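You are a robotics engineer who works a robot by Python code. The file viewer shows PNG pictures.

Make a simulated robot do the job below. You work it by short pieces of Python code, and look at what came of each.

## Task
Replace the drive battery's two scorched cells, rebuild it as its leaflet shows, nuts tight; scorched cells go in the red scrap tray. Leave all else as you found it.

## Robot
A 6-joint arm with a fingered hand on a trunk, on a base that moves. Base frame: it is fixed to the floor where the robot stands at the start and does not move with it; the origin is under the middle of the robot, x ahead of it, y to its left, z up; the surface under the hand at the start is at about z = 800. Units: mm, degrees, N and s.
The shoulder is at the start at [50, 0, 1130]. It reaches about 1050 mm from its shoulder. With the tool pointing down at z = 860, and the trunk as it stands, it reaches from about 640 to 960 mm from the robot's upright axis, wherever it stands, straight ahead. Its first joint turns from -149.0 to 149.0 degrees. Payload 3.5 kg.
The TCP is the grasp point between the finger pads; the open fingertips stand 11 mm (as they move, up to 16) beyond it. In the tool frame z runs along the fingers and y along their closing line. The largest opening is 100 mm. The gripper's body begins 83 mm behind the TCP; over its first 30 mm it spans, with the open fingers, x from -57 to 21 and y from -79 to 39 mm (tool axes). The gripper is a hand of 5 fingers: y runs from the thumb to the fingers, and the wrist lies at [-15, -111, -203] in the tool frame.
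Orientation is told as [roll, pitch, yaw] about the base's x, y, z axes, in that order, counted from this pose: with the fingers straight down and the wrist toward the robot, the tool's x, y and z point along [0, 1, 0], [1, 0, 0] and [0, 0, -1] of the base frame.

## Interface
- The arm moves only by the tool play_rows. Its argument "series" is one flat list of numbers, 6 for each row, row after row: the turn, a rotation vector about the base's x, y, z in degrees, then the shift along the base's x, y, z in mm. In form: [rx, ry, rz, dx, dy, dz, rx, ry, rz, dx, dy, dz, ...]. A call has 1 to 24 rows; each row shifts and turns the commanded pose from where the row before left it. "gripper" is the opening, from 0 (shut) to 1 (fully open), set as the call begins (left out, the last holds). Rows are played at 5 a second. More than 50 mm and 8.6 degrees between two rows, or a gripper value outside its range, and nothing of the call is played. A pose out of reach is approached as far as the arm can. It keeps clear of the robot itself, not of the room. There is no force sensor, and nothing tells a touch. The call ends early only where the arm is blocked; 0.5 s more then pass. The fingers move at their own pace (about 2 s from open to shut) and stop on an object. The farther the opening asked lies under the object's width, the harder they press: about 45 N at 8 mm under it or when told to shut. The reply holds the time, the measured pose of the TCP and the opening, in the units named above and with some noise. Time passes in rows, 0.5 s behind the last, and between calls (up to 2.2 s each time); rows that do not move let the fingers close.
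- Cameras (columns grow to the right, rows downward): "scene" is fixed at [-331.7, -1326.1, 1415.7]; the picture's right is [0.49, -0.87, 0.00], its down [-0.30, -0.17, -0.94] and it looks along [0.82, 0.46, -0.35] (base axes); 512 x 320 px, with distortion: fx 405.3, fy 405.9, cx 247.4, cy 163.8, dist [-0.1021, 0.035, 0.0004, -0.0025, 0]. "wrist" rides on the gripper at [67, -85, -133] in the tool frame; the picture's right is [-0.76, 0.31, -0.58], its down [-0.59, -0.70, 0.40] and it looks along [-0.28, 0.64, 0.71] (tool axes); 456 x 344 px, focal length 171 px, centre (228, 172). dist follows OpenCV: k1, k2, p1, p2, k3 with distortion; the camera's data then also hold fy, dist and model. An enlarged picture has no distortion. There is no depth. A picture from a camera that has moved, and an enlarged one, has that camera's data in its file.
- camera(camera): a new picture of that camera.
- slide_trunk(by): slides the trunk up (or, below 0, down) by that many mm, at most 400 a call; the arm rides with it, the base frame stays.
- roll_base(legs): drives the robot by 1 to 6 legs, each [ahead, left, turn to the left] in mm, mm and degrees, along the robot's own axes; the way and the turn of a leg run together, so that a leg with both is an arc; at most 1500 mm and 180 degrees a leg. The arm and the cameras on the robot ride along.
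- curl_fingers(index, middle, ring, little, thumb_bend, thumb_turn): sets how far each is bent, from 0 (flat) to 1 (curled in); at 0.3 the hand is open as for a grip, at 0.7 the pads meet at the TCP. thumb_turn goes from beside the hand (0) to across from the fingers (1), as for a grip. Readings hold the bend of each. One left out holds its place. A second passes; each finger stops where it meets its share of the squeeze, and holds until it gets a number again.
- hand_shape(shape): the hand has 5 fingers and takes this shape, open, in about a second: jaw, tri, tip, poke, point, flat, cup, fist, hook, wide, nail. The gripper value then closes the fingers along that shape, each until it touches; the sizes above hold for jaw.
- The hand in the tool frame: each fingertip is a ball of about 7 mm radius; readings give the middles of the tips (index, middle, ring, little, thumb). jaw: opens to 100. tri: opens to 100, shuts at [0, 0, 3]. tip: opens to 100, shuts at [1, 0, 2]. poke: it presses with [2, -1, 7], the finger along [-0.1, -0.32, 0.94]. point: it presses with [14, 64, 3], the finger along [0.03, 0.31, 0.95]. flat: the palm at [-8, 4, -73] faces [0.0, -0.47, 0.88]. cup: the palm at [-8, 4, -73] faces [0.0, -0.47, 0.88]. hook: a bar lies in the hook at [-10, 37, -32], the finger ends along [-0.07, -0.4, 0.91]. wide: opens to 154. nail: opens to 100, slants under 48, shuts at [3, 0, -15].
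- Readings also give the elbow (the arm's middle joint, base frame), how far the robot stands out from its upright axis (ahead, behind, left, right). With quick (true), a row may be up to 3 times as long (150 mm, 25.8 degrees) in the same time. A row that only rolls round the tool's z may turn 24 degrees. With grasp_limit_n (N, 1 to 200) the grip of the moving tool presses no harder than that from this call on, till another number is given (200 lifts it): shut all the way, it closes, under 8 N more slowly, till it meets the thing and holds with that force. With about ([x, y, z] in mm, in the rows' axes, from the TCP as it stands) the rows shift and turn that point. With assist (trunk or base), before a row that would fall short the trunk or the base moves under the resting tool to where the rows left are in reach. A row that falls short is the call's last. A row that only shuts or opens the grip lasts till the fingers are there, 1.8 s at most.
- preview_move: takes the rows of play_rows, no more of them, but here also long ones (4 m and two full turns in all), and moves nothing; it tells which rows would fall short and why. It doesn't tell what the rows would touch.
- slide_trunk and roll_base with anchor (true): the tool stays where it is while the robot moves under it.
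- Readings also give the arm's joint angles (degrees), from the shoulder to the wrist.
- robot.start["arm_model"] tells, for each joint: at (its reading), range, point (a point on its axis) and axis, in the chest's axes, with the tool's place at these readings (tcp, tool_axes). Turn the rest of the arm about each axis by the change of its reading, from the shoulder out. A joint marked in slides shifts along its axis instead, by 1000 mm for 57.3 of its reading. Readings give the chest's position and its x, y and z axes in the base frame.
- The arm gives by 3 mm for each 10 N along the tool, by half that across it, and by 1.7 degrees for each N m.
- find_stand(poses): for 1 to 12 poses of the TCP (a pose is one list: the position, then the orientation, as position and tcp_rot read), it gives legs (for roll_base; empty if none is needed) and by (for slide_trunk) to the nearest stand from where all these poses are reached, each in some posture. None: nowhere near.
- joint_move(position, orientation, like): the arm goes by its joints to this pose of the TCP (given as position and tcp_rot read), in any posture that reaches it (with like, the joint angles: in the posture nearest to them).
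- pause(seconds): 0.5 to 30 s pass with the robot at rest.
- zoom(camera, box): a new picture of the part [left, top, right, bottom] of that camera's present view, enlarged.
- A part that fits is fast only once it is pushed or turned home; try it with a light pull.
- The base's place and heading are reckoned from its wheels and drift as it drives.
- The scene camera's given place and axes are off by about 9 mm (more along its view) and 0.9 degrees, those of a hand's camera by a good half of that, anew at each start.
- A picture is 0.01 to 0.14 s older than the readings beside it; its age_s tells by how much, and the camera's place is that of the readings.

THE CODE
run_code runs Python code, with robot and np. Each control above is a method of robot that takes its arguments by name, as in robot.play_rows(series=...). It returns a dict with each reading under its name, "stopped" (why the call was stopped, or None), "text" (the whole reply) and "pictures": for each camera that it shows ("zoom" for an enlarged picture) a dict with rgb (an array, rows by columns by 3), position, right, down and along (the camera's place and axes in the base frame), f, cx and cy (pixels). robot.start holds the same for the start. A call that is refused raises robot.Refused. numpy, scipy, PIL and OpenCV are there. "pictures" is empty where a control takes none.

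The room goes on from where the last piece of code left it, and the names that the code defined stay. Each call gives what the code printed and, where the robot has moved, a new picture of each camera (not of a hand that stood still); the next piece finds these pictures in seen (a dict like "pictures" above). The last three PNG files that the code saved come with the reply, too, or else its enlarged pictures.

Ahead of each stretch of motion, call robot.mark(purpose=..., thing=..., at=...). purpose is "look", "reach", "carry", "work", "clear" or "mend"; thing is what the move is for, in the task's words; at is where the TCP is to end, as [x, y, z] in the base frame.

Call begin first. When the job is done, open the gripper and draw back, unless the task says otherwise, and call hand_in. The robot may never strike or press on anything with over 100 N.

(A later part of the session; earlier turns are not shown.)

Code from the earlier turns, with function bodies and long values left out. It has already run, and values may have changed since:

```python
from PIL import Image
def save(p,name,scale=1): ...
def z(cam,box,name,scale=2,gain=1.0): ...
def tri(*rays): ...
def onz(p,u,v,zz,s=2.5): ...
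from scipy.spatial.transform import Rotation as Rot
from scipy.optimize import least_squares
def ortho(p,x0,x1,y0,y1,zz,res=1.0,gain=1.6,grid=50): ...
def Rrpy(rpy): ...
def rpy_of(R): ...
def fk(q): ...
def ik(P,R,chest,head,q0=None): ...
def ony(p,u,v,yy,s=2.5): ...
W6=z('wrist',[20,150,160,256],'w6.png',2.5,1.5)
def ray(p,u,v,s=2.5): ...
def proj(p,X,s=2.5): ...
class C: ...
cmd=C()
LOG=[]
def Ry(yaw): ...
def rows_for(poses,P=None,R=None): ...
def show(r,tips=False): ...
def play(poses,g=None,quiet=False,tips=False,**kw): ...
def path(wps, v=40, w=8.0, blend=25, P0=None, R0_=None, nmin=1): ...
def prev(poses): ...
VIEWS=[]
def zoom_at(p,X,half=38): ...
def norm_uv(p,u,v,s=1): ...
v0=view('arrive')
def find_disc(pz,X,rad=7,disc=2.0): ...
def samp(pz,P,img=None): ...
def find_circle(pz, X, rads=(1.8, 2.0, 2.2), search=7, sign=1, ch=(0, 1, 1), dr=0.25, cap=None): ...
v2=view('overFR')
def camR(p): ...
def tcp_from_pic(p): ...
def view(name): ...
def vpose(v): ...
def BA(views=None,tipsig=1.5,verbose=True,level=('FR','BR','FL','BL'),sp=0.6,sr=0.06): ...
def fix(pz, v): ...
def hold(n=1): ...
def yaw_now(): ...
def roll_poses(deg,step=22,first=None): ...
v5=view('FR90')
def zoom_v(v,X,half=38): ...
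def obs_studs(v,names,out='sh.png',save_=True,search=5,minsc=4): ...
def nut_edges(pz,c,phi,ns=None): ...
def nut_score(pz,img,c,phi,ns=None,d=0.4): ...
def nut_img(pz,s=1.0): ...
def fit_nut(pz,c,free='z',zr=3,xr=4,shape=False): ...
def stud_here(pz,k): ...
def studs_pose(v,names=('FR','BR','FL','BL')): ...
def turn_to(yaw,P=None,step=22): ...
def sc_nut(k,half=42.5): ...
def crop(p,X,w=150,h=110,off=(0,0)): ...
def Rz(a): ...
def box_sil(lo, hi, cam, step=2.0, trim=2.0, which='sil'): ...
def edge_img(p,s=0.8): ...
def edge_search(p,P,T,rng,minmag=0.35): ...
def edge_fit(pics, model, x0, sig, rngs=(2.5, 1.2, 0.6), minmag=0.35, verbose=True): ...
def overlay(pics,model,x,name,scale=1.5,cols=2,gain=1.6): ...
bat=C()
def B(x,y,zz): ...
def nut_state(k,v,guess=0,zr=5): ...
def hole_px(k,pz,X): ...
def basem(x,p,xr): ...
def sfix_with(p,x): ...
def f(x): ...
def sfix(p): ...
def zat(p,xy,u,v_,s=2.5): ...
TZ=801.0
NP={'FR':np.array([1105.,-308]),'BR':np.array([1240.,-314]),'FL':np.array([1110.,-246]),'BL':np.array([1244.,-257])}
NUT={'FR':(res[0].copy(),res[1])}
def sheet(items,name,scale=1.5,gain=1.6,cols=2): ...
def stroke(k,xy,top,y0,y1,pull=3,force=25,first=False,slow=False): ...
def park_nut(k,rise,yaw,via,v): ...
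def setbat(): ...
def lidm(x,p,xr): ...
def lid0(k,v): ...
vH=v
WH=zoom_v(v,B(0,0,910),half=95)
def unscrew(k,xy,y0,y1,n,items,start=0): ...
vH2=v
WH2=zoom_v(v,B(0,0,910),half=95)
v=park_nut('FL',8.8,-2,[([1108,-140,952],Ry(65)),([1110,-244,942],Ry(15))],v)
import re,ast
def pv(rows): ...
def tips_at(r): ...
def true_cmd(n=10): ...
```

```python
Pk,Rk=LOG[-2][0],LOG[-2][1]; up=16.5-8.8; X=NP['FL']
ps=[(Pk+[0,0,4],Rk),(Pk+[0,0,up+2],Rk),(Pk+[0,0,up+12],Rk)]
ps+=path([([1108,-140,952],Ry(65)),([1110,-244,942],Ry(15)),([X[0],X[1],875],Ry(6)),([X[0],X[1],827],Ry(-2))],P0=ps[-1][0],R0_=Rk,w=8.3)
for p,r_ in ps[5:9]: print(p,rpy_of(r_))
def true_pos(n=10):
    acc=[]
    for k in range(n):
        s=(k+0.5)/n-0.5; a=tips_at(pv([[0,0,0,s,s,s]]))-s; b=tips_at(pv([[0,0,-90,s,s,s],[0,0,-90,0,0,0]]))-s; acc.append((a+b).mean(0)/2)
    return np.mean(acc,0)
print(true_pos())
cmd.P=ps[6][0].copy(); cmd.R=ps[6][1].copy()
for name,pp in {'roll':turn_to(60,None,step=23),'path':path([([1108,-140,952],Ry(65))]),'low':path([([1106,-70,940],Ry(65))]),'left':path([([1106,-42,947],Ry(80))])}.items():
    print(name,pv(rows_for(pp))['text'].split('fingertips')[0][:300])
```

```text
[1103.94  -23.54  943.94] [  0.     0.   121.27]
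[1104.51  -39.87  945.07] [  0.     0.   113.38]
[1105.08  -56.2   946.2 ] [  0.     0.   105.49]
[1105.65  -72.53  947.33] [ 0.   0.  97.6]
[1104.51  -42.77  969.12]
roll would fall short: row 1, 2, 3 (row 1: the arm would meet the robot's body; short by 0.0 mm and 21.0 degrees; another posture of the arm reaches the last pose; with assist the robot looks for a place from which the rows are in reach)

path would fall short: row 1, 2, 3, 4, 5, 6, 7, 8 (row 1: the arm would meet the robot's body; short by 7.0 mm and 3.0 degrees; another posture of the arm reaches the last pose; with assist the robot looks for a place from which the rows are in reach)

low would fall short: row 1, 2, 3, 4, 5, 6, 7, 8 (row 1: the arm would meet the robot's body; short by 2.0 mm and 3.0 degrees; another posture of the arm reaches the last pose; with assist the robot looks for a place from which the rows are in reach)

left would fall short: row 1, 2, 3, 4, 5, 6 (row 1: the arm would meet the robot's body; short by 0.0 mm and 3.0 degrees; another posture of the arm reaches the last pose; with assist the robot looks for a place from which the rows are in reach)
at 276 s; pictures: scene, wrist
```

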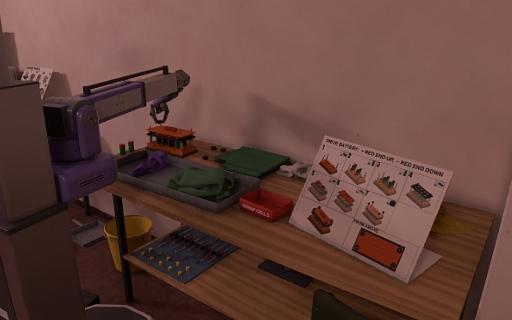

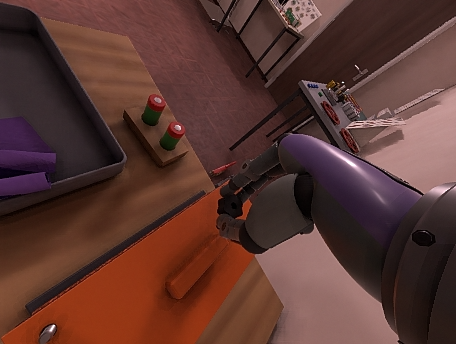

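```python
cmd.P=np.array([1104.5,-42.8,947.6]); cmd.R=Rrpy([0,0,111.7])
def check(poses):
    P,R=cmd.P,cmd.R
    rows=rows_for(poses)
    if len(rows)>24:
        # preview in windows: jump to the window's start by one long row
        ok=check(poses[:24])
        for i in range(23,len(poses)-1,22):
            rr=rows_for(poses[i:i+23]); t=pv(rr)['text']
            if 'every row' not in t: print('window',i,t[:300]); ok=False
        return ok
    t=pv(rows)['text']
    if 'every row' not in t: print(t.split('fingertips')[0][:400]); return False
    return True
def play(poses,g=None,quiet=False,tips=False,nocheck=False,**kw):
    r=None
    if not nocheck and not check(poses): raise RuntimeError('preview')
    for i in range(0,len(poses),24):
        ch=poses[i:i+24]; rows=rows_for(ch); a=dict(series=[float(x) for x in rows.ravel()],**kw)
        if g is not None and i==0: a['gripper']=float(g); cmd.g=g
        r=robot.play_rows(**a)
        cmd.P=np.array(ch[-1][0],float); cmd.R=ch[-1][1].copy(); cmd.r=r
        LOG.append((cmd.P.copy(),cmd.R.copy(),{k:v for k,v in r.items() if k not in('pictures',)}))
        if r['stopped'] or 'out of reach' in r['text'] or np.linalg.norm(np.array(r['position'])-cmd.P)>12:
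            print('STOPPED',r['text']); raise RuntimeError('stopped')
    if not quiet: show(r,tips)
    return r
def Rt(yaw,pitch=0,roll=0): return Rot.from_euler('y',pitch,degrees=True).as_matrix()@Rot.from_euler('x',roll,degrees=True).as_matrix()@Ry(yaw)
zc=812.4; X=NP['FL']
ps=path([([1105,-52,947],Rt(108,-5)),([1108,-140,950],Rt(62,-3)),([1110,-244,942],Ry(15)),([X[0],X[1],875],Ry(4)),([X[0],X[1],zc+16],Ry(-2))],w=8.3)
print(len(ps),check(ps))
robot.mark(purpose='carry',thing='front left nut',at=[X[0],X[1],zc])
play(ps,tips=True)
v=view('FLcarry'); pz=zoom_v(v,cmd.P); res=fit_nut(pz,vpose(v)[0]+[0,0,3.9],free='xy',xr=3); print('in hand',res[0]-vpose(v)[0],res[1:3])
P,R,e=true_cmd(); print(P,rpy_of(R),e)
sheet([(pz,[])],'sh.png',scale=1.0)
```

```text
16 True
t 279.9 cmd [1110.  -246.   828.4] [ 0.  0. -2.] | err [0.7 1.2 0.4] [0.11 0.4  0.1 ] open 19.6 stop None q [0.4, 80.0, 0.0, 4.5, -1.1, -43.3, 2.2] chest z 1130.4
  tips [[9.4, 14.2, 4.0], [-10.4, 15.8, 2.9], [-23.8, -18.8, -55.5], [-32.7, -16.5, -62.0], [-1.0, -18.1, 3.6]] bend [0.65, 0.63, 1.0, 1.0, 0.62, 1.0]
in hand [-0.41 -1.47  3.9 ] (np.float64(14.018863435470186), np.float64(0.9625139222442957))
[1109.89 -245.7   828.12] [-0.62 -0.11 -2.17] 0.7424870571919655
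at 280 s; pictures: scene, wrist, sh.png
```

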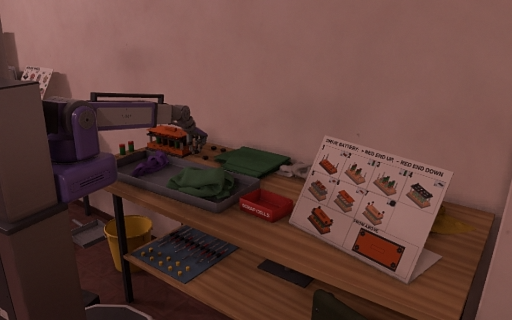

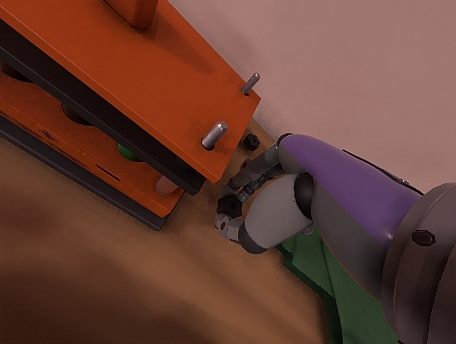

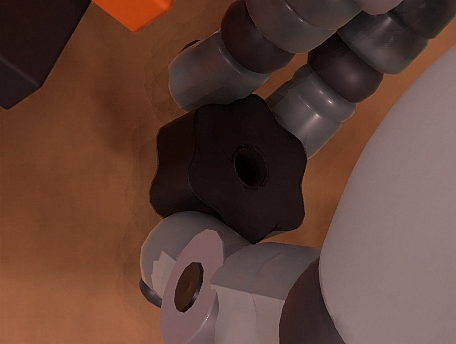

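```python
play([(np.array([X[0],X[1],zc+d]),cmd.R) for d in (9,3.5,1.2,0)],quiet=True)
robot.mark(purpose='clear',thing='front left nut',at=[X[0],X[1],zc+28])
play(hold(1)+[(cmd.P+[0,0,8],cmd.R),(cmd.P+[0,0,28],cmd.R)],g=0.38)
v=view('nFL'); Xn=np.r_[X,817.]
pz2=zoom_v(v,Xn); res=fit_nut(pz2,Xn,free='xy',xr=5); print('stands',res[:3]); NUT['FL']=(res[0].copy(),res[1])
def boxmodel(lo_f,hi_f,pose_f,step=2.0,which='sil',trim=2.0):
    # lo_f(x),hi_f(x): box corners; pose_f(x)->(R,t)
    def m(x,p,xr):
        R,t=pose_f(xr); lo,hi=np.array(lo_f(xr),float),np.array(hi_f(xr),float)
        P,T=box_sil(lo,hi,R.T@(p['position']-t),step=step,which=which,trim=trim)
        l2,h2=np.array(lo_f(x),float),np.array(hi_f(x),float); P=(P-lo)/(hi-lo)*(h2-l2)+l2
        R,t=pose_f(x); return P@R.T+t,T@R.T
    return m
batpose=lambda x=None:(Rz(bat.yaw),np.r_[bat.c[:2],0])
hm=boxmodel(lambda x:[x[0]-x[2],x[1]-x[3],901.8],lambda x:[x[0]+x[2],x[1]+x[3],x[4]],batpose,trim=4)
pics=[fix(WH,vH),fix(WH2,vH2),fix(W6,v0),fix(v2['pic'],v2),fix(v5['pic'],v5)]
x,_=edge_fit(pics,hm,[0,0,9,35,915],[2,2,3,3,3],rngs=(2.5,1.5,0.8),minmag=0.2)
overlay(pics[:2],hm,x,'sh.png')
```

```text
t 283.5 cmd [1110.  -246.   840.4] [ 0.  0. -2.] | err [0.8 1.6 0.7] [0.11 0.3  0.1 ] open 39.0 stop None q [0.3, 81.2, 0.0, 4.3, -1.2, -44.4, 2.1] chest z 1130.4
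stands (array([1109.94, -247.79,  817.  ]), np.float64(17.277909888417774), np.float64(1.077393098794823))
n 311 inl 188 x [  0.41  -0.07   8.05  35.18 917.27] sd [0.02 0.05 0.03 0.05 0.08]
at 283 s; pictures: scene, wrist, sh.png
```

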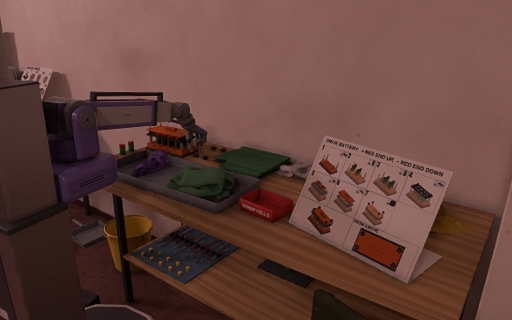

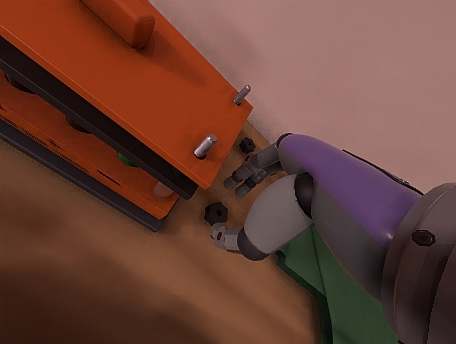

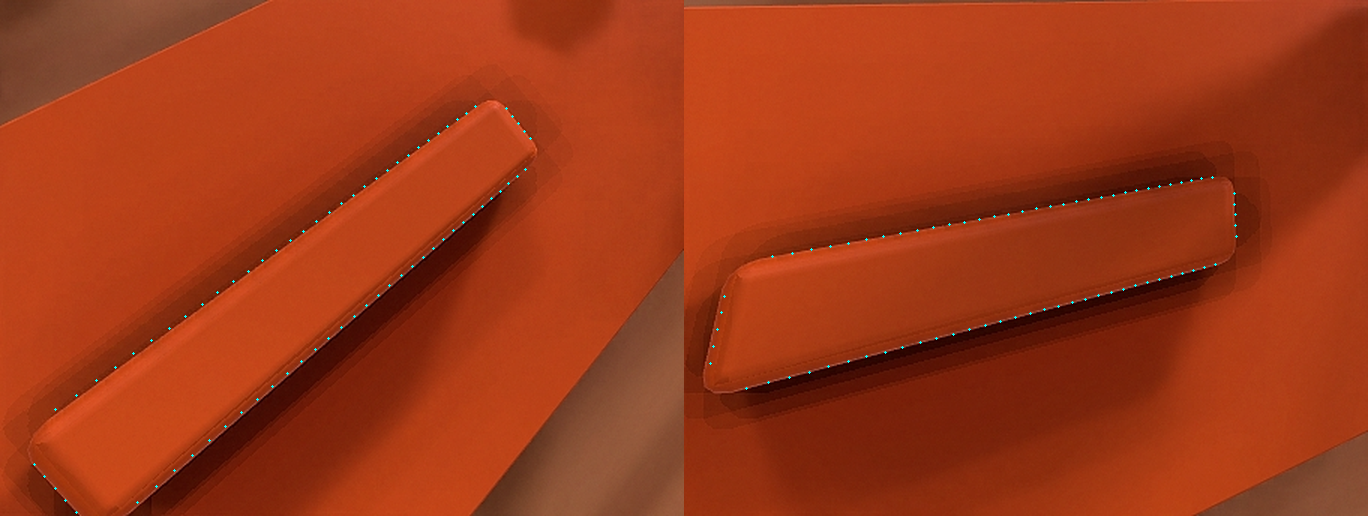

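```python
print([ (i,w['name'],w['P'].round(0).tolist(),round(rpy_of(w['R'])[2])) for i,w in enumerate(VIEWS) if w['name'] not in('BRs','BLs','FLs')])
def orth(names,x0,x1,y0,y1,zz,res,fn,grid=25):
    ims=[ortho(fix(w['pic'],w),x0,x1,y0,y1,zz,res=res,grid=grid,gain=2.0) for w in names]
    S=Image.new('RGB',(ims[0].width,sum(i.height for i in ims)))
    for i,im in enumerate(ims): S.paste(im,(0,i*im.height))
    S.save(fn)
VN={w['name']:w for w in VIEWS}
orth([VN['BRs'],VN['FRpull'],VN['half'],VN['n1']],925,1125,-480,-140,801,0.6,'o1.png')
orth([VN['BRs'],VN['FRpull'],VN['half'],VN['FR90']],925,1025,-480,-140,837,0.6,'o2.png')
a=Image.open('o1.png'); b=Image.open('o2.png'); S=Image.new('RGB',(a.width*2,a.height*3//4)); S.paste(a,(0,0)); S.paste(b,(a.width,0)); S.save('o.png')
import os; os.remove('o1.png'); os.remove('o2.png')
```

```text
[(0, 'arrive', [1142.0, -306.0, 1066.0], 0), (1, 'half', [1110.0, -225.0, 1000.0], -45), (2, 'overFR', [1094.0, -187.0, 940.0], -93), (3, 'atFR', [1090.0, -183.0, 914.0], -93), (4, 'gripFR', [1090.0, -183.0, 914.0], -93), (5, 'FR90', [1090.0, -183.0, 914.0], -3), (6, 'FR180', [1090.0, -183.0, 914.0], 87), (7, 'FRback1', [1090.0, -183.0, 914.0], -93), (8, 'FRs2', [1090.0, -182.0, 916.0], 74), (9, 'FRs', [1090.0, -182.0, 917.0], 74), (10, 'FRs', [1090.0, -182.0, 918.0], 74), (11, 'FRs', [1090.0, -182.0, 918.0], 73), (12, 'FRs', [1090.0, -182.0, 919.0], 73), (13, 'FRs', [1090.0, -182.0, 920.0], 127), (14, 'FRs', [1090.0, -182.0, 920.0], 127), (15, 'FRs', [1090.0, -182.0, 920.0], 127), (16, 'FRpull', [1090.0, -182.0, 924.0], 127), (17, 'FRcarry', [1105.0, -308.0, 830.0], 20), (18, 'n1', [1105.0, -308.0, 839.0], 20), (19, 'atBR', [1162.0, -187.0, 912.0], -109), (27, 'BRcarry', [1240.0, -314.0, 828.0], 40), (28, 'nBR', [1240.0, -314.0, 840.0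], 40), (29, 'atBL', [1175.0, 15.0, 912.0], -79), (39, 'BLcarry', [1244.0, -257.0, 827.0], 40), (40, 'nBL', [1244.0, -257.0, 839.0], 40), (41, 'atFL', [1103.0, 18.0, 912.0], -94), (49, 'FLcarry', [1110.0, -246.0, 827.0], -2), (50, 'FLcarry', [1110.0, -246.0, 828.0], -2), (51, 'nFL', [1110.0, -246.0, 840.0], -2)]
at 283 s; pictures: o.png
```

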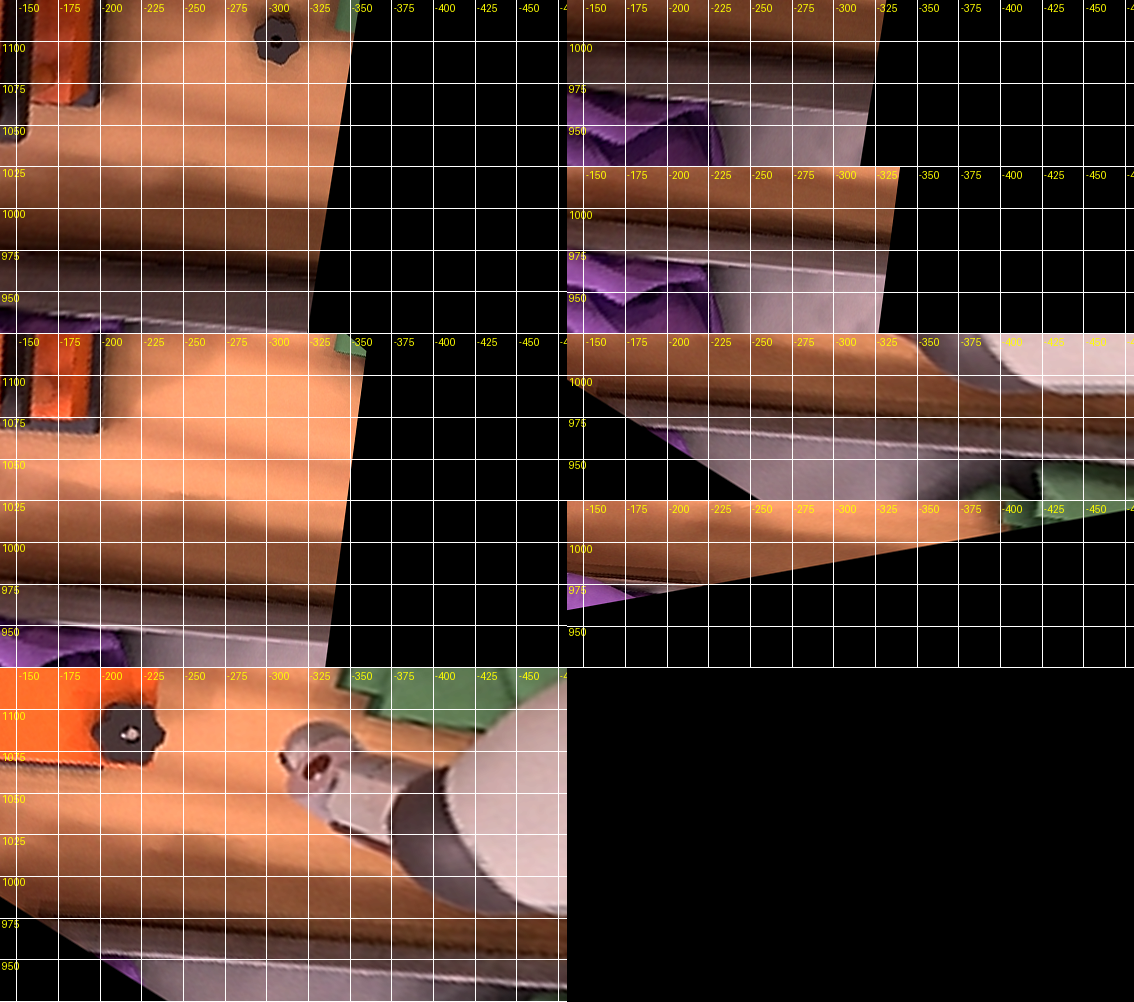

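```python
G=np.r_[B(0.3,0,0)[:2],914.0]; yawB=bat.yaw
robot.mark(purpose='reach',thing='lid',at=G.tolist())
ps=path([([1110,-246,945],Ry(yawB)),([G[0],G[1]-8,950],Ry(yawB)),([G[0],G[1],928],Ry(yawB))],blend=22)
ps+=[(G+[0,0,5],Ry(yawB)),(G,Ry(yawB))]
play(ps,g=0.32,tips=True)
v=view('atLid'); vL0=v
def circ(c,r,n=24,axis=2):
    th=np.linspace(0,2*np.pi,n,endpoint=False)
    return np.array(c)+r*np.stack([np.cos(th),np.sin(th),0*th],-1),np.stack([-np.sin(th),np.cos(th),0*th],-1)
def pose6(x): return Rot.from_euler('xyz',x[3:6],degrees=True).as_matrix(),np.array(x[:3])
# lid frame: origin on top face centre
def lid6(x,p,xr):
    R,t=pose6(xr); P,T=box_sil([-50,-115,-5.7],[50,115,0],R.T@(p['position']-t),step=3)
    R,t=pose6(x); return P@R.T+t,T@R.T
def lidpics(v,t,yaw):
    R=Rz(yaw); return [zoom_v(v,np.array(t)+R@np.array(q),half=h) for q,h in (([-45,100,0],50),([45,100,0],45),([-50,20,0],60),([45,30,0],45),([-45,-100,0],40))]
pics=lidpics(v,B(0,0,901.8),yawB); vL0['pics']=pics
x,sd=edge_fit(pics,lid6,np.r_[B(0,0,901.8),0,0,yawB],[2,2,1,.1,.1,.5],rngs=(2,1,0.6)); overlay(pics,lid6,x,'sh.png',scale=1,cols=3)
```

```text
t 286.6 cmd [1131.6  -84.2  914. ] [ 0.   0.  -3.5] | err [0.1 0.3 0. ] [-0.08  0.31 -0.18] open 32.2 stop None q [-15.9, 88.8, 0.0, 6.5, -14.4, -54.6, 24.3] chest z 1130.4
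  tips [[9.8, 22.7, 4.6], [-8.9, 22.6, 3.9], [-23.7, -16.7, -40.6], [-33.1, -16.0, -49.2], [-0.7, -23.7, 3.4]] bend [0.57, 0.57, 0.93, 0.96, 0.57, 1.0]
n 180 inl 179 x [1131.35  -85.53  901.48    0.01    0.1    -3.63] sd [0.04 0.06 0.07 0.06 0.07 0.03]
at 287 s; pictures: scene, wrist, sh.png
```

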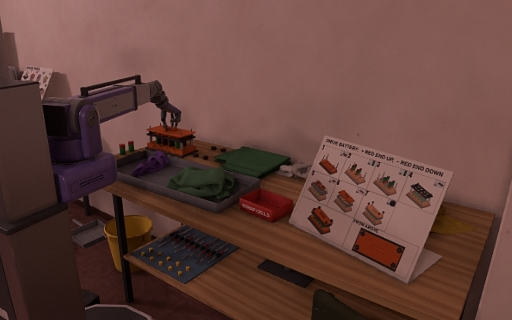

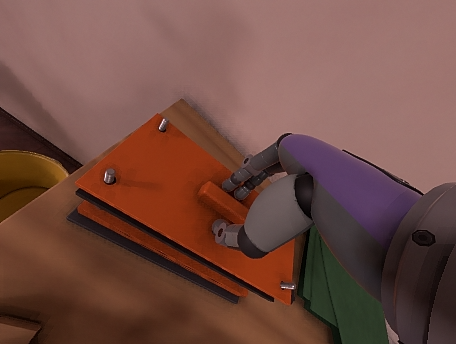

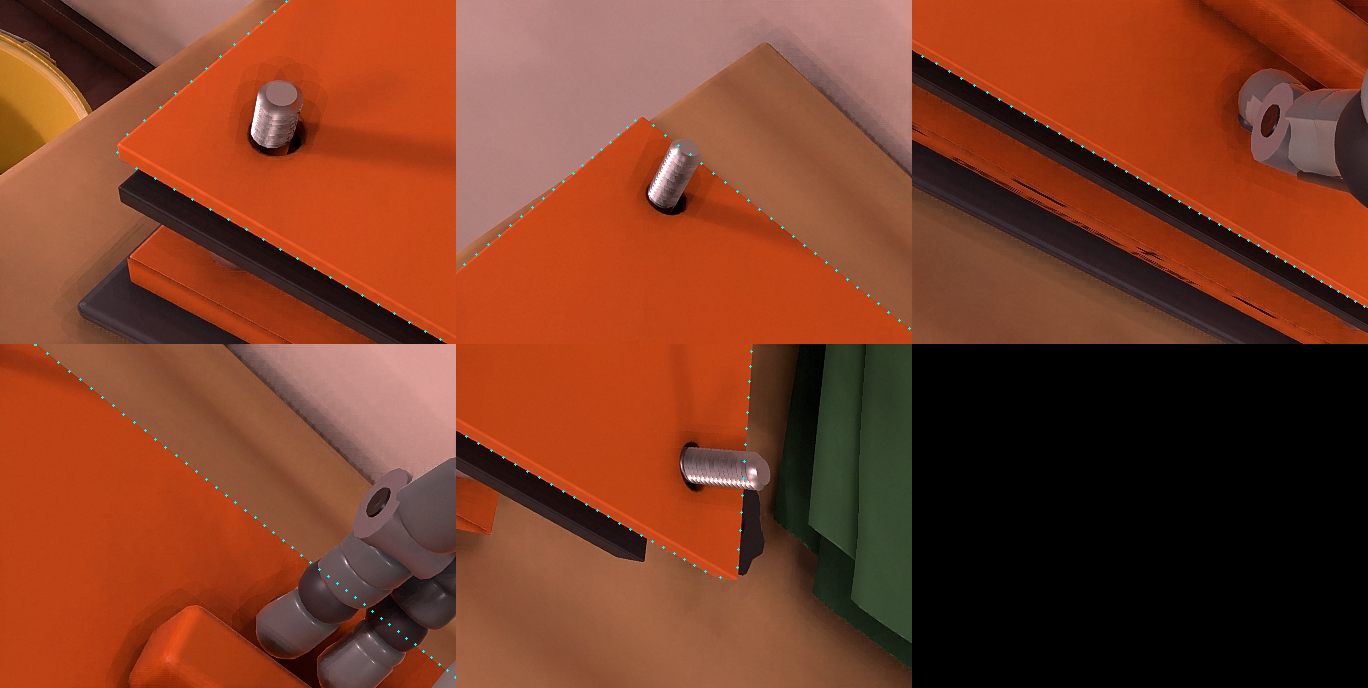

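```python
lid_home=x.copy()
play(hold(1),g=0,grasp_limit_n=30,tips=True)
robot.mark(purpose='carry',thing='lid',at=[1027,-320.5,819])
play([(G+[0,0,d],cmd.R) for d in (2,6,12,19,27,35)],tips=True)
v=view('lidUp'); pics=lidpics(v,B(0,0,936.8),yawB)
x,sd=edge_fit(pics,lid6,lid_home+[0,0,35,0,0,0],[3,3,2,2,2,2],rngs=(4,2,1,0.6)); overlay(pics,lid6,x,'sh.png',scale=0.8,cols=3)
def inhand(v,x):
    P,R=v.get('fit') or vpose(v); Ro,t=pose6(x); return R.T@Ro,R.T@(t-P)
print(inhand(vL0,lid_home)[1],inhand(v,x)[1])
```

```text
t 288.0 cmd [1131.6  -84.2  914. ] [ 0.   0.  -3.5] | err [-0.  -0.1  0.4] [-0.08  0.31 -0.18] open 12.2 stop None q [-15.9, 88.9, 0.0, 6.5, -14.2, -54.7, 24.2] chest z 1129.7
  tips [[9.2, 14.6, 4.2], [-9.1, 12.7, 3.9], [-23.7, -16.7, -40.6], [-33.1, -16.0, -49.2], [0.1, -14.2, 2.8]] bend [0.65, 0.65, 0.94, 0.96, 0.65, 1.0]
t 289.7 cmd [1131.6  -84.2  949. ] [ 0.   0.  -3.5] | err [ 1.2 -0.6 -0.9] [-0.18  0.31 -0.18] open 6.5 stop None q [-15.9, 92.2, 0.0, 6.5, -13.8, -57.9, 23.3] chest z 1129.7
  tips [[10.8, 12.3, 3.6], [-9.9, 10.5, 3.1], [-22.7, -19.2, -54.5], [-32.0, -16.1, -63.4], [3.0, -13.3, 1.8]] bend [0.66, 0.67, 1.0, 1.0, 0.64, 1.0]
n 64 inl 54 x [1132.2   -83.63  934.57   -2.35   -7.32   -4.1 ] sd [0.08 0.22 0.16 0.21 0.29 0.1 ]
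[-1.43 -0.18 12.32] [ 1.06  0.2  13.74]
at 290 s; pictures: scene, wrist, sh.png
```

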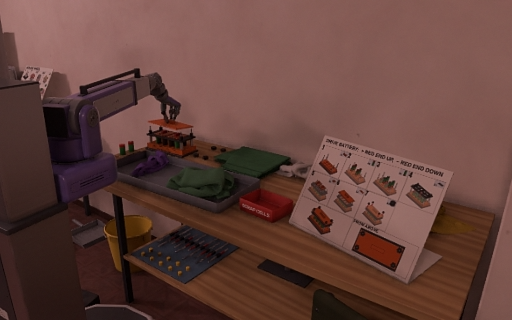

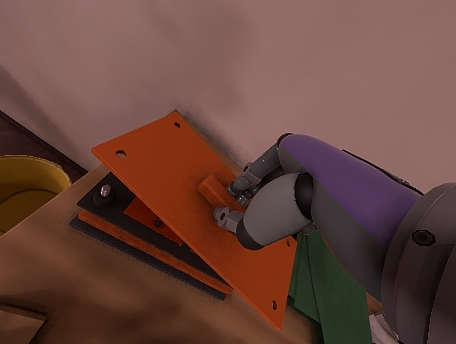

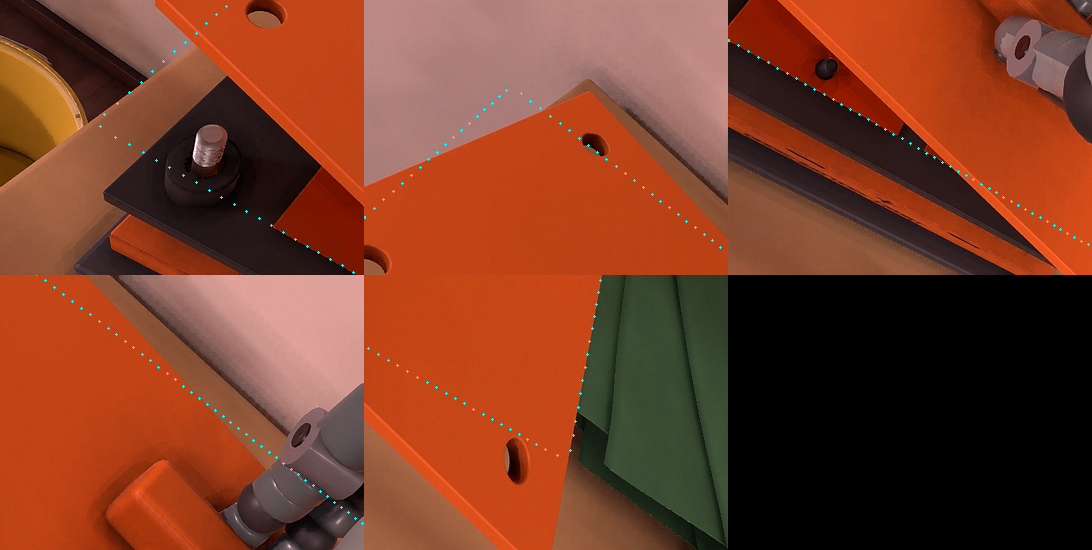

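```python
def pnp(p,pts,uvs,x0,sig,s=1):
    f=lambda x:np.r_[((proj(p,np.array(pts)@pose6(x)[0].T+pose6(x)[1],s)-np.array(uvs))).ravel(),(x-x0)/np.array(sig)]
    r_=least_squares(f,np.array(x0,float)); return r_.x,r_.fun[:-6]
pf=fix(v['pic'],v)
x0,e=pnp(pf,[[-50,115,0],[50,115,0],[-50,-115,0],[-36,100,0],[36,100,0],[-36,-100,0]],[(92,149),(174,111),(281,329),(121,153),(177,125),(275,304)],lid_home+[0,0,35,0,0,0],[9,9,9,9,9,20]); print(x0,e)
pics=lidpics(v,x0[:3],x0[5])
x,sd=edge_fit(pics,lid6,x0,[3,3,2,2,2,2],rngs=(3,1.5,0.6)); overlay(pics,lid6,x,'sh.png',scale=0.8,cols=3)
S=z('scene',[135,95,220,148],'s.png',2,1.8)
```

```text
[1133.16  -82.21  936.39   -3.      1.07  -16.98] [-0.86 -0.55  1.68  0.63  0.32  0.55 -0.09  0.85 -0.19 -0.15 -0.36 -1.21]
n 183 inl 182 x [1131.78  -83.24  936.43   -1.12    2.79  -16.59] sd [0.09 0.14 0.08 0.14 0.12 0.06]
at 290 s; pictures: sh.png, s.png
```

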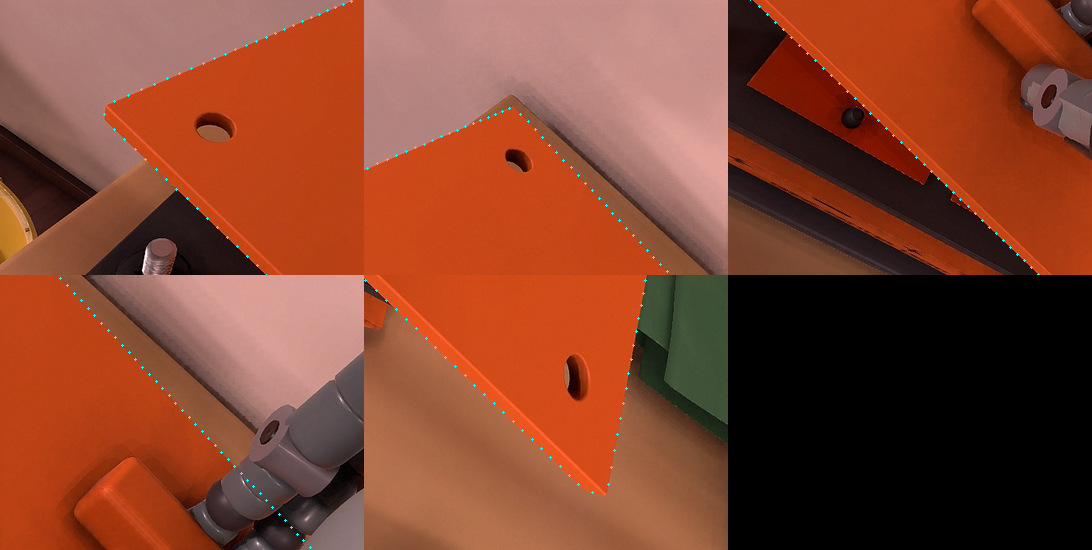

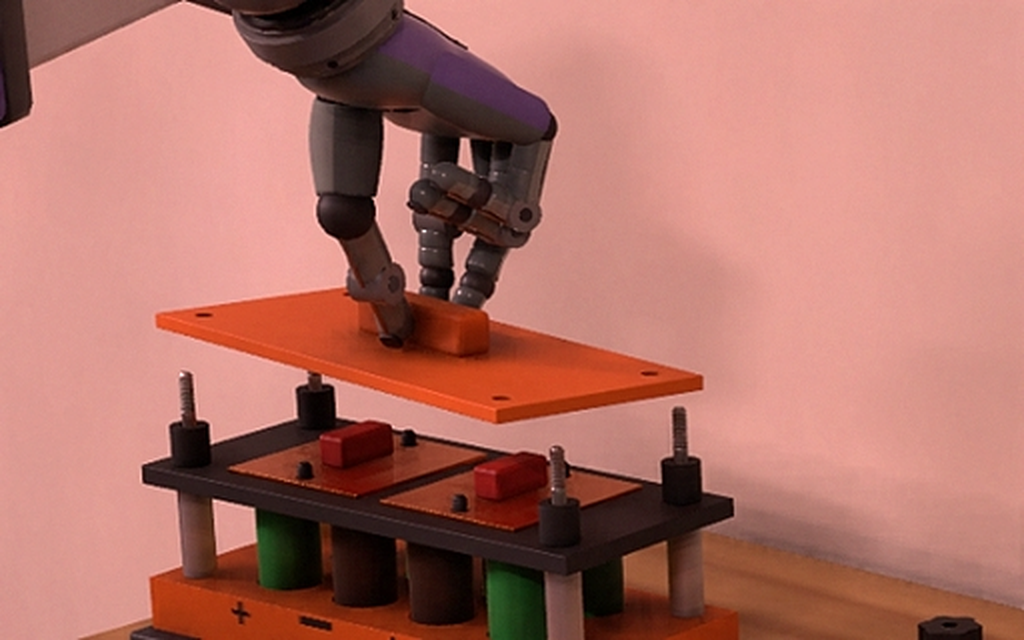

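```python
def tool_for(ih,xo):
    Ri,ti=ih; Ro,t=pose6(np.array(xo,float)); R=Ro@Ri.T; return t-R@ti,R
def obj_from(v,ih):
    P,R=v.get('fit') or vpose(v); return np.r_[P+R@ih[1],Rot.from_matrix(R@ih[0]).as_euler('xyz',degrees=True)]
def pts_pics(v,x,spots):
    R,t=pose6(x); return [zoom_v(v,t+R@np.array(q,float),half=h) for q,h in spots]
LIDSP=(([-45,100,0],50),([45,100,0],45),([-50,20,0],60),([45,30,0],45),([-45,-100,0],40))
ih=inhand(v,x)
LIDP=np.array([1027,-321,TZ+5.7,0,0,-1.0])
T1=tool_for(ih,[1075,-255,942,0,0,-8]); T2=tool_for(ih,LIDP+[3,-2,115,0,0,0]); T3=tool_for(ih,LIDP+[1,-1,52,0,0,0])
play(path([T1,T2,T3],v=30,blend=20),tips=True)
v=view('lidHover'); x0=obj_from(v,ih); pics=pts_pics(v,x0,LIDSP)
x,sd=edge_fit(pics,lid6,x0,[3,3,2,2,2,4],rngs=(5,2.5,1.2,0.6)); print(x0); overlay(pics,lid6,x,'sh.png',scale=0.8,cols=3)
```

```text
would fall short: row 9 (row 9: joint 3 at its end (1 is at the shoulder); short by 8.0 mm and 1.0 degrees; the last pose is in reach with the trunk moved by 50.0 mm; with assist the robot looks for a place from which the rows are in reach)

Traceback (most recent call last):
  File "code56", line 12, in <module>
    play(path([T1,T2,T3],v=30,blend=20),tips=True)
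    ~~~~^^^^^^^^^^^^^^^^^^^^^^^^^^^^^^^^^^^^^^^^^^
  File "code50", line 18, in play
    if not nocheck and not check(poses): raise RuntimeError('preview')
                                         ^^^^^^^^^^^^^^^^^^^^^^^^^^^^^
RuntimeError: preview
at 290 s; pictures: scene, wrist
```

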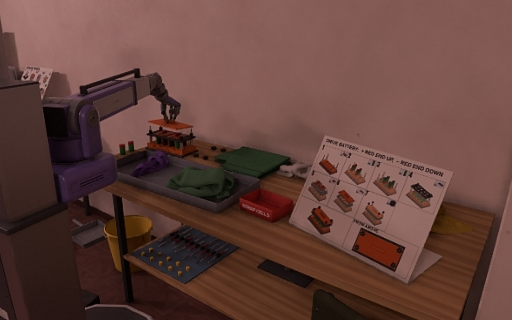

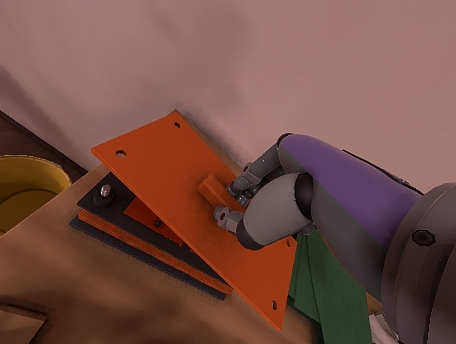

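```python
r=robot.slide_trunk(by=75); cmd.r=r; print(r['position'],r['tcp_rot'],r['chest position'],r['chest axes'],r['stopped'])
P,R,e=true_cmd(); print(P,rpy_of(R),e,cmd.P)
cmd.P=cmd.P+[0,0,75]
print(P-cmd.P)
T1=tool_for(ih,[1062,-270,950,0,0,-6]); T2=tool_for(ih,LIDP+[8,-2,95,0,0,0]); T3=tool_for(ih,LIDP+[2,-1,50,0,0,0])
ps=path([T1,T2,T3],v=32,blend=20); print(check(ps+path([tool_for(ih,LIDP)],P0=T3[0],R0_=T3[1])))
```

```text
[1131.1, -83.8, 1023.7] [-0.2, 0.3, -3.7] [401.9, -251.6, 1202.5] [[1.0, -0.0012, -0.001], [0.0012, 1.0, -0.0011], [0.001, 0.0011, 1.0]] None
[1131.88  -84.18 1023.03] [-0.47 -0.68 -2.66] 0.6165431675044601 [1131.64  -84.17  949.  ]
[ 0.24 -0.01 -0.97]
True
at 291 s; pictures: scene, wrist
```

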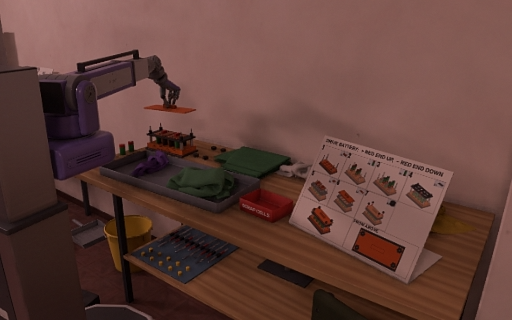

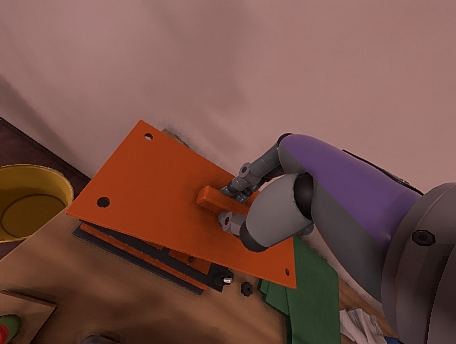

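```python
print(cmd.r['fingertips'],cmd.r['opening'],cmd.r['bend'])
v=view('lidHigh'); pf=fix(v['pic'],v)
x0,e=pnp(pf,[[-50,115,0],[50,115,0],[-50,-115,0],[-36,100,0],[36,100,0],[-36,-100,0]],[(67,212),(140,121),(295,288),(103,202),(148,137),(288,272)],lid_home+[0,0,110,0,0,0],[9,9,9,9,9,20]); print(x0,e)
pics=pts_pics(v,x0,LIDSP)
x,sd=edge_fit(pics,lid6,x0,[3,3,2,2,2,2],rngs=(3,1.5,0.6)); print(inhand(v,x)[1])
sheet([(zoom_v(v,cmd.P),[]),(robot.zoom(camera='scene',box=[130,75,215,128])['pictures']['zoom'],[])],'sh.png')
```

```text
[[9.0, 9.8, 2.8], [-8.0, 13.3, 4.4], [-22.7, -19.2, -54.5], [-32.0, -16.1, -63.4], [-2.1, -13.1, 1.7]] 6.7 [0.68, 0.66, 1.0, 1.0, 0.65, 1.0]
[1130.81  -85.49 1009.     -2.74   -1.75    4.96] [-0.04 -0.16  0.13 -0.63  0.93  0.55  0.04  0.26 -0.    0.61 -1.06 -0.68]
n 175 inl 172 x [1129.92  -86.41 1011.11    0.77    2.64    5.66] sd [0.03 0.07 0.11 0.11 0.17 0.04]
[-2.33 -0.96 12.17]
at 291 s; pictures: sh.png
```

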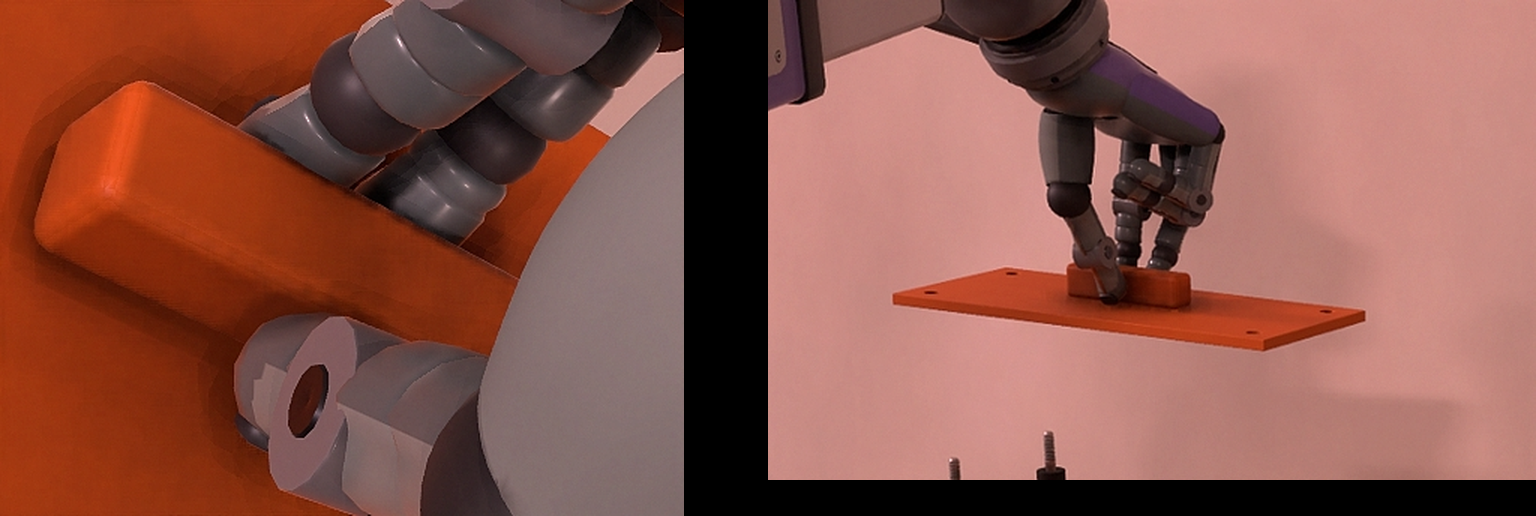

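```python
ih0=(Ry(0).T@Rz(0),np.array([0,0,12.5]))
ps=path([([1075,-255,975],Ry(-2)),([1036,-323,917],Ry(-1))],v=28,blend=20)
play(ps,g=0.115,grasp_limit_n=200,tips=True)
def fit_lid(v,x0,name='sh.png',yr=14):
    # coarse yaw search on the whole picture, then edges in enlargements
    pf=fix(v['pic'],v); best=None
    for dy in np.arange(-yr,yr+.1,2):
        xx=np.array(x0,float); xx[5]+=dy; P,T=lid6(xx,pf,xx); q,n,ok=edge_search(pf,P,T,3,0.5); d=np.abs(((proj(pf,P,1)-q)*n).sum(1)); sc=(ok*np.exp(-d**2/4)).sum()
        if best is None or sc>best[0]: best=(sc,xx)
    x,_=edge_fit([pf],lid6,best[1],[2,2,1.5,2,2,4],rngs=(6,3),verbose=False)
    pics=pts_pics(v,x,LIDSP); x,sd=edge_fit(pics,lid6,x,[3,3,2,2,2,3],rngs=(3,1.5,0.6))
    if name: overlay(pics,lid6,x,name,scale=0.7,cols=3)
    return x
v=view('lidHover'); x=fit_lid(v,obj_from(v,ih0)); print(inhand(v,x)[1])
```

```text
t 294.1 cmd [1036. -323.  917.] [ 0.  0. -1.] | err [-2.7 -0.6 -1.1] [ 0.1 -0.2  0.1] open 14.2 stop None q [10.0, 80.2, 0.0, 0.4, 8.0, -43.6, -13.1] chest z 1202.8
  tips [[9.0, 12.6, 3.1], [-8.5, 13.2, 3.8], [-24.4, -16.0, -41.2], [-32.9, -15.8, -48.7], [-1.1, -14.7, 2.9]] bend [0.66, 0.66, 0.94, 0.96, 0.65, 1.0]
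n 35 inl 25 x [1033.46 -324.28  904.63    6.75    1.52    1.26] sd [0.34 0.36 0.37 0.35 0.24 0.27]
[-0.72 -1.35 12.22]
at 294 s; pictures: scene, wrist, sh.png
```

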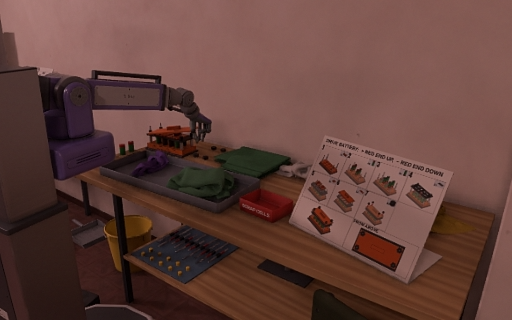

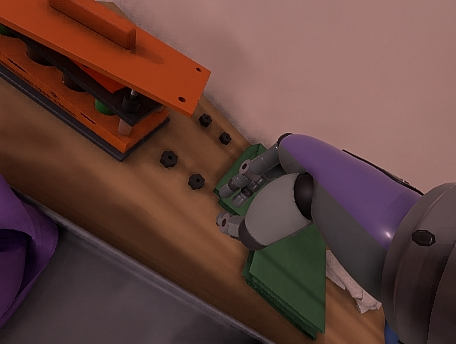

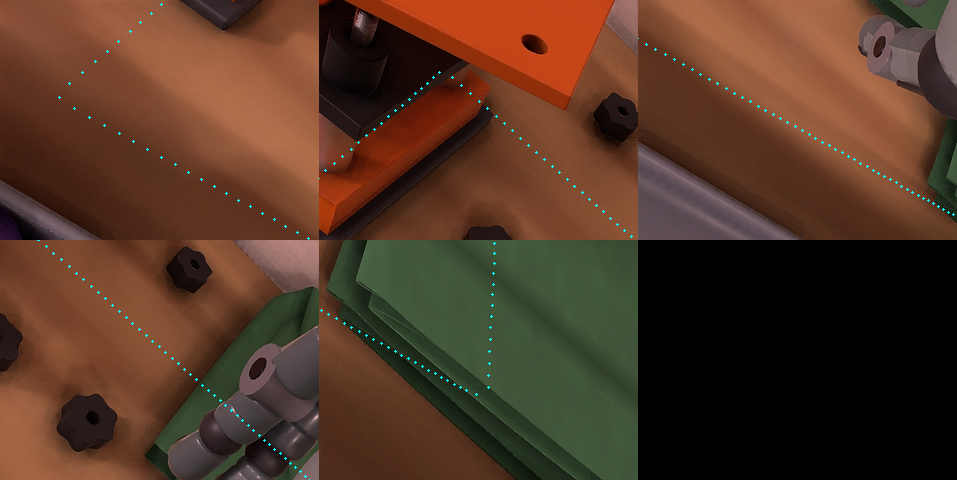

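```python
S=z('scene',[135,110,220,163],'s.png',2.5,1.8); Sd=sfix(S)
Wd=z('wrist',[0,0,240,181],'w.png',2.5,1.6); Wd=fix(Wd,v)
```

```text
at 294 s; pictures: s.png, w.png
```

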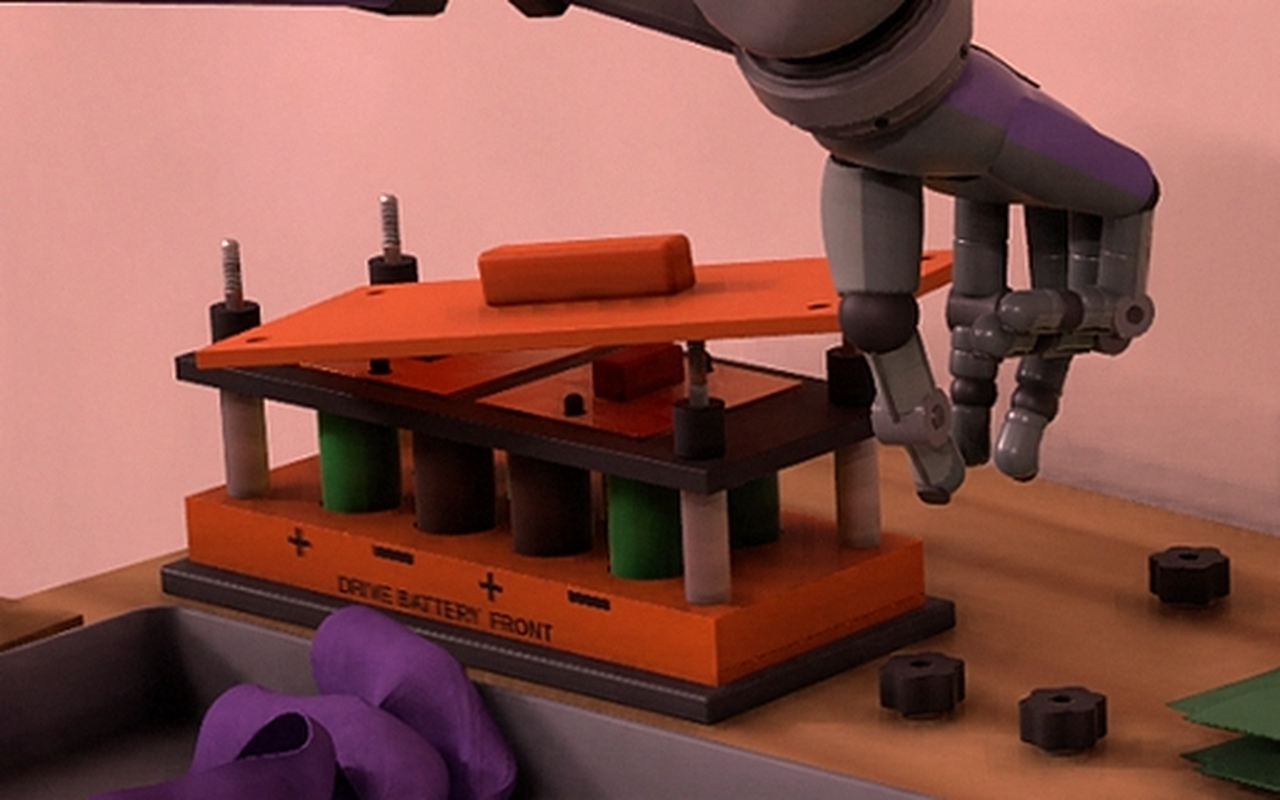

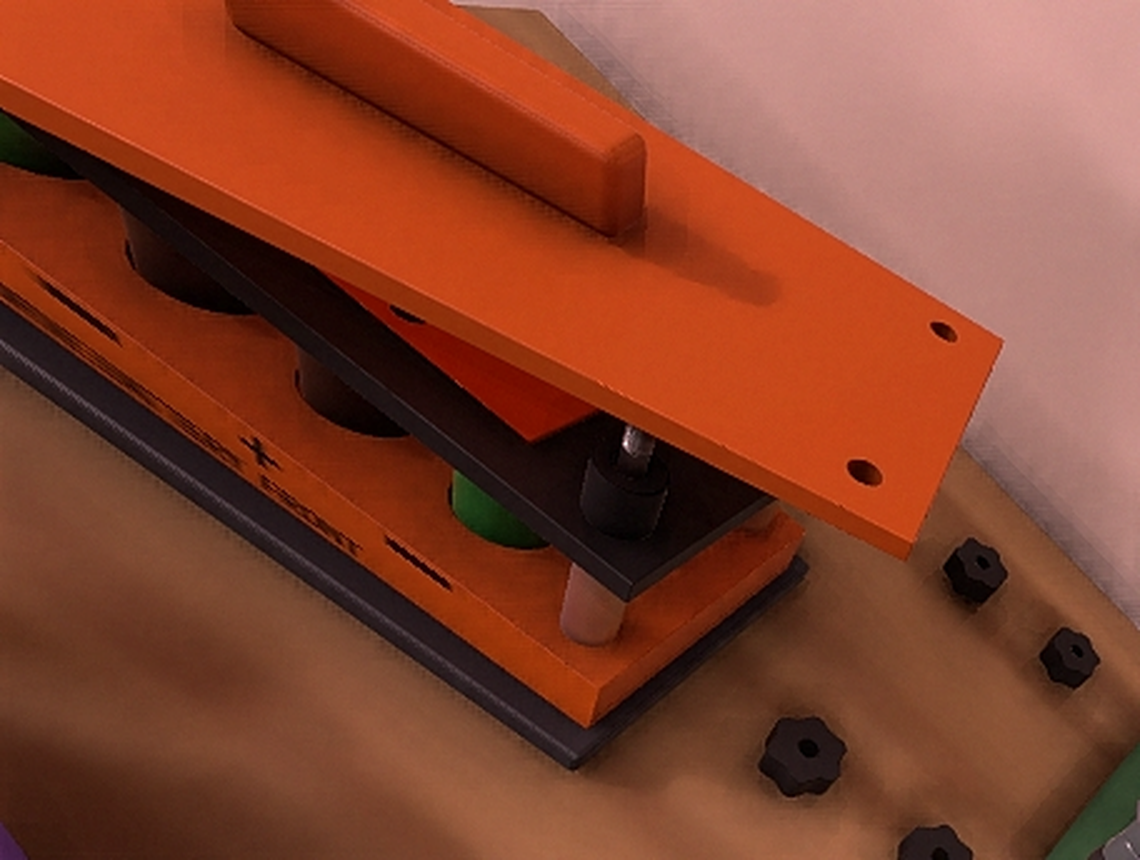

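```python
def pnp2(obs,x0,sig):
    def f(x):
        R,t=pose6(x); return np.r_[np.concatenate([(proj(p,R@np.array(X,float)+t,s)-uv)/w for p,X,uv,s,w in obs]),(x-x0)/np.array(sig)]
    r_=least_squares(f,np.array(x0,float)); return r_.x,r_.fun[:-6]
obs=[(Sd,[-36,100,0],(256,339),2.5,2),(Sd,[36,100,0],(375,292),2.5,2),(Sd,[-36,-100,0],(819,306),2.5,2),(Sd,[-50,115,0],(197,353),2.5,3),
     (Wd,[-36,-100,0],(864,472),2.5,1.5),(Wd,[36,-100,0],(943,331),2.5,1.5),(Wd,[50,-115,0],(1003,342),2.5,2),(Wd,[-50,-115,-5.7],(906,560),2.5,2)]
x0,e=pnp2(obs,np.array([1125,-120,910,-10,0,5.]),[50]*6); print(x0,e)
Wd.pop('_e',None)
x,sd=edge_fit([Wd,Sd],lid6,x0,[2,2,2,1,1,1],rngs=(2,1.2)); overlay([Wd,Sd],lid6,x,'sh.png',scale=1.3)
lid_now=x.copy()
for k in NUT:
    pz=zoom_v(v,NUT[k][0]); res=fit_nut(pz,NUT[k][0],free='xy',xr=2); print(k,NUT[k][0],res[:3])
```

```text
[1114.45 -119.83  914.9    -8.56    2.53   10.56] [ 1.26 -0.13  0.78  0.52  0.04 -1.04 -1.   -0.84  0.34  0.14 -0.91  0.18
 -0.54 -1.31 -0.23  1.15]
n 293 inl 216 x [1116.8  -119.67  914.37   -8.43    2.1    10.15] sd [0.07 0.05 0.04 0.02 0.03 0.05]
FR [1104.8  -304.36  817.  ] (array([1104.36, -304.48,  817.  ]), np.float64(13.292218996433895), np.float64(1.1128057555994628))
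BR [1239.4  -313.46  817.  ] (array([1239.21, -313.73,  817.  ]), np.float64(55.17091774666739), np.float64(1.0615500701139637))
BL [1244.18 -256.78  817.  ] (array([1244.12, -256.99,  817.  ]), np.float64(52.96997487181167), np.float64(0.9644188429835155))
FL [1109.94 -247.79  817.  ] (array([1109.77, -247.57,  817.  ]), np.float64(17.151034985305063), np.float64(1.0908462962259935))
at 294 s; pictures: sh.png
```

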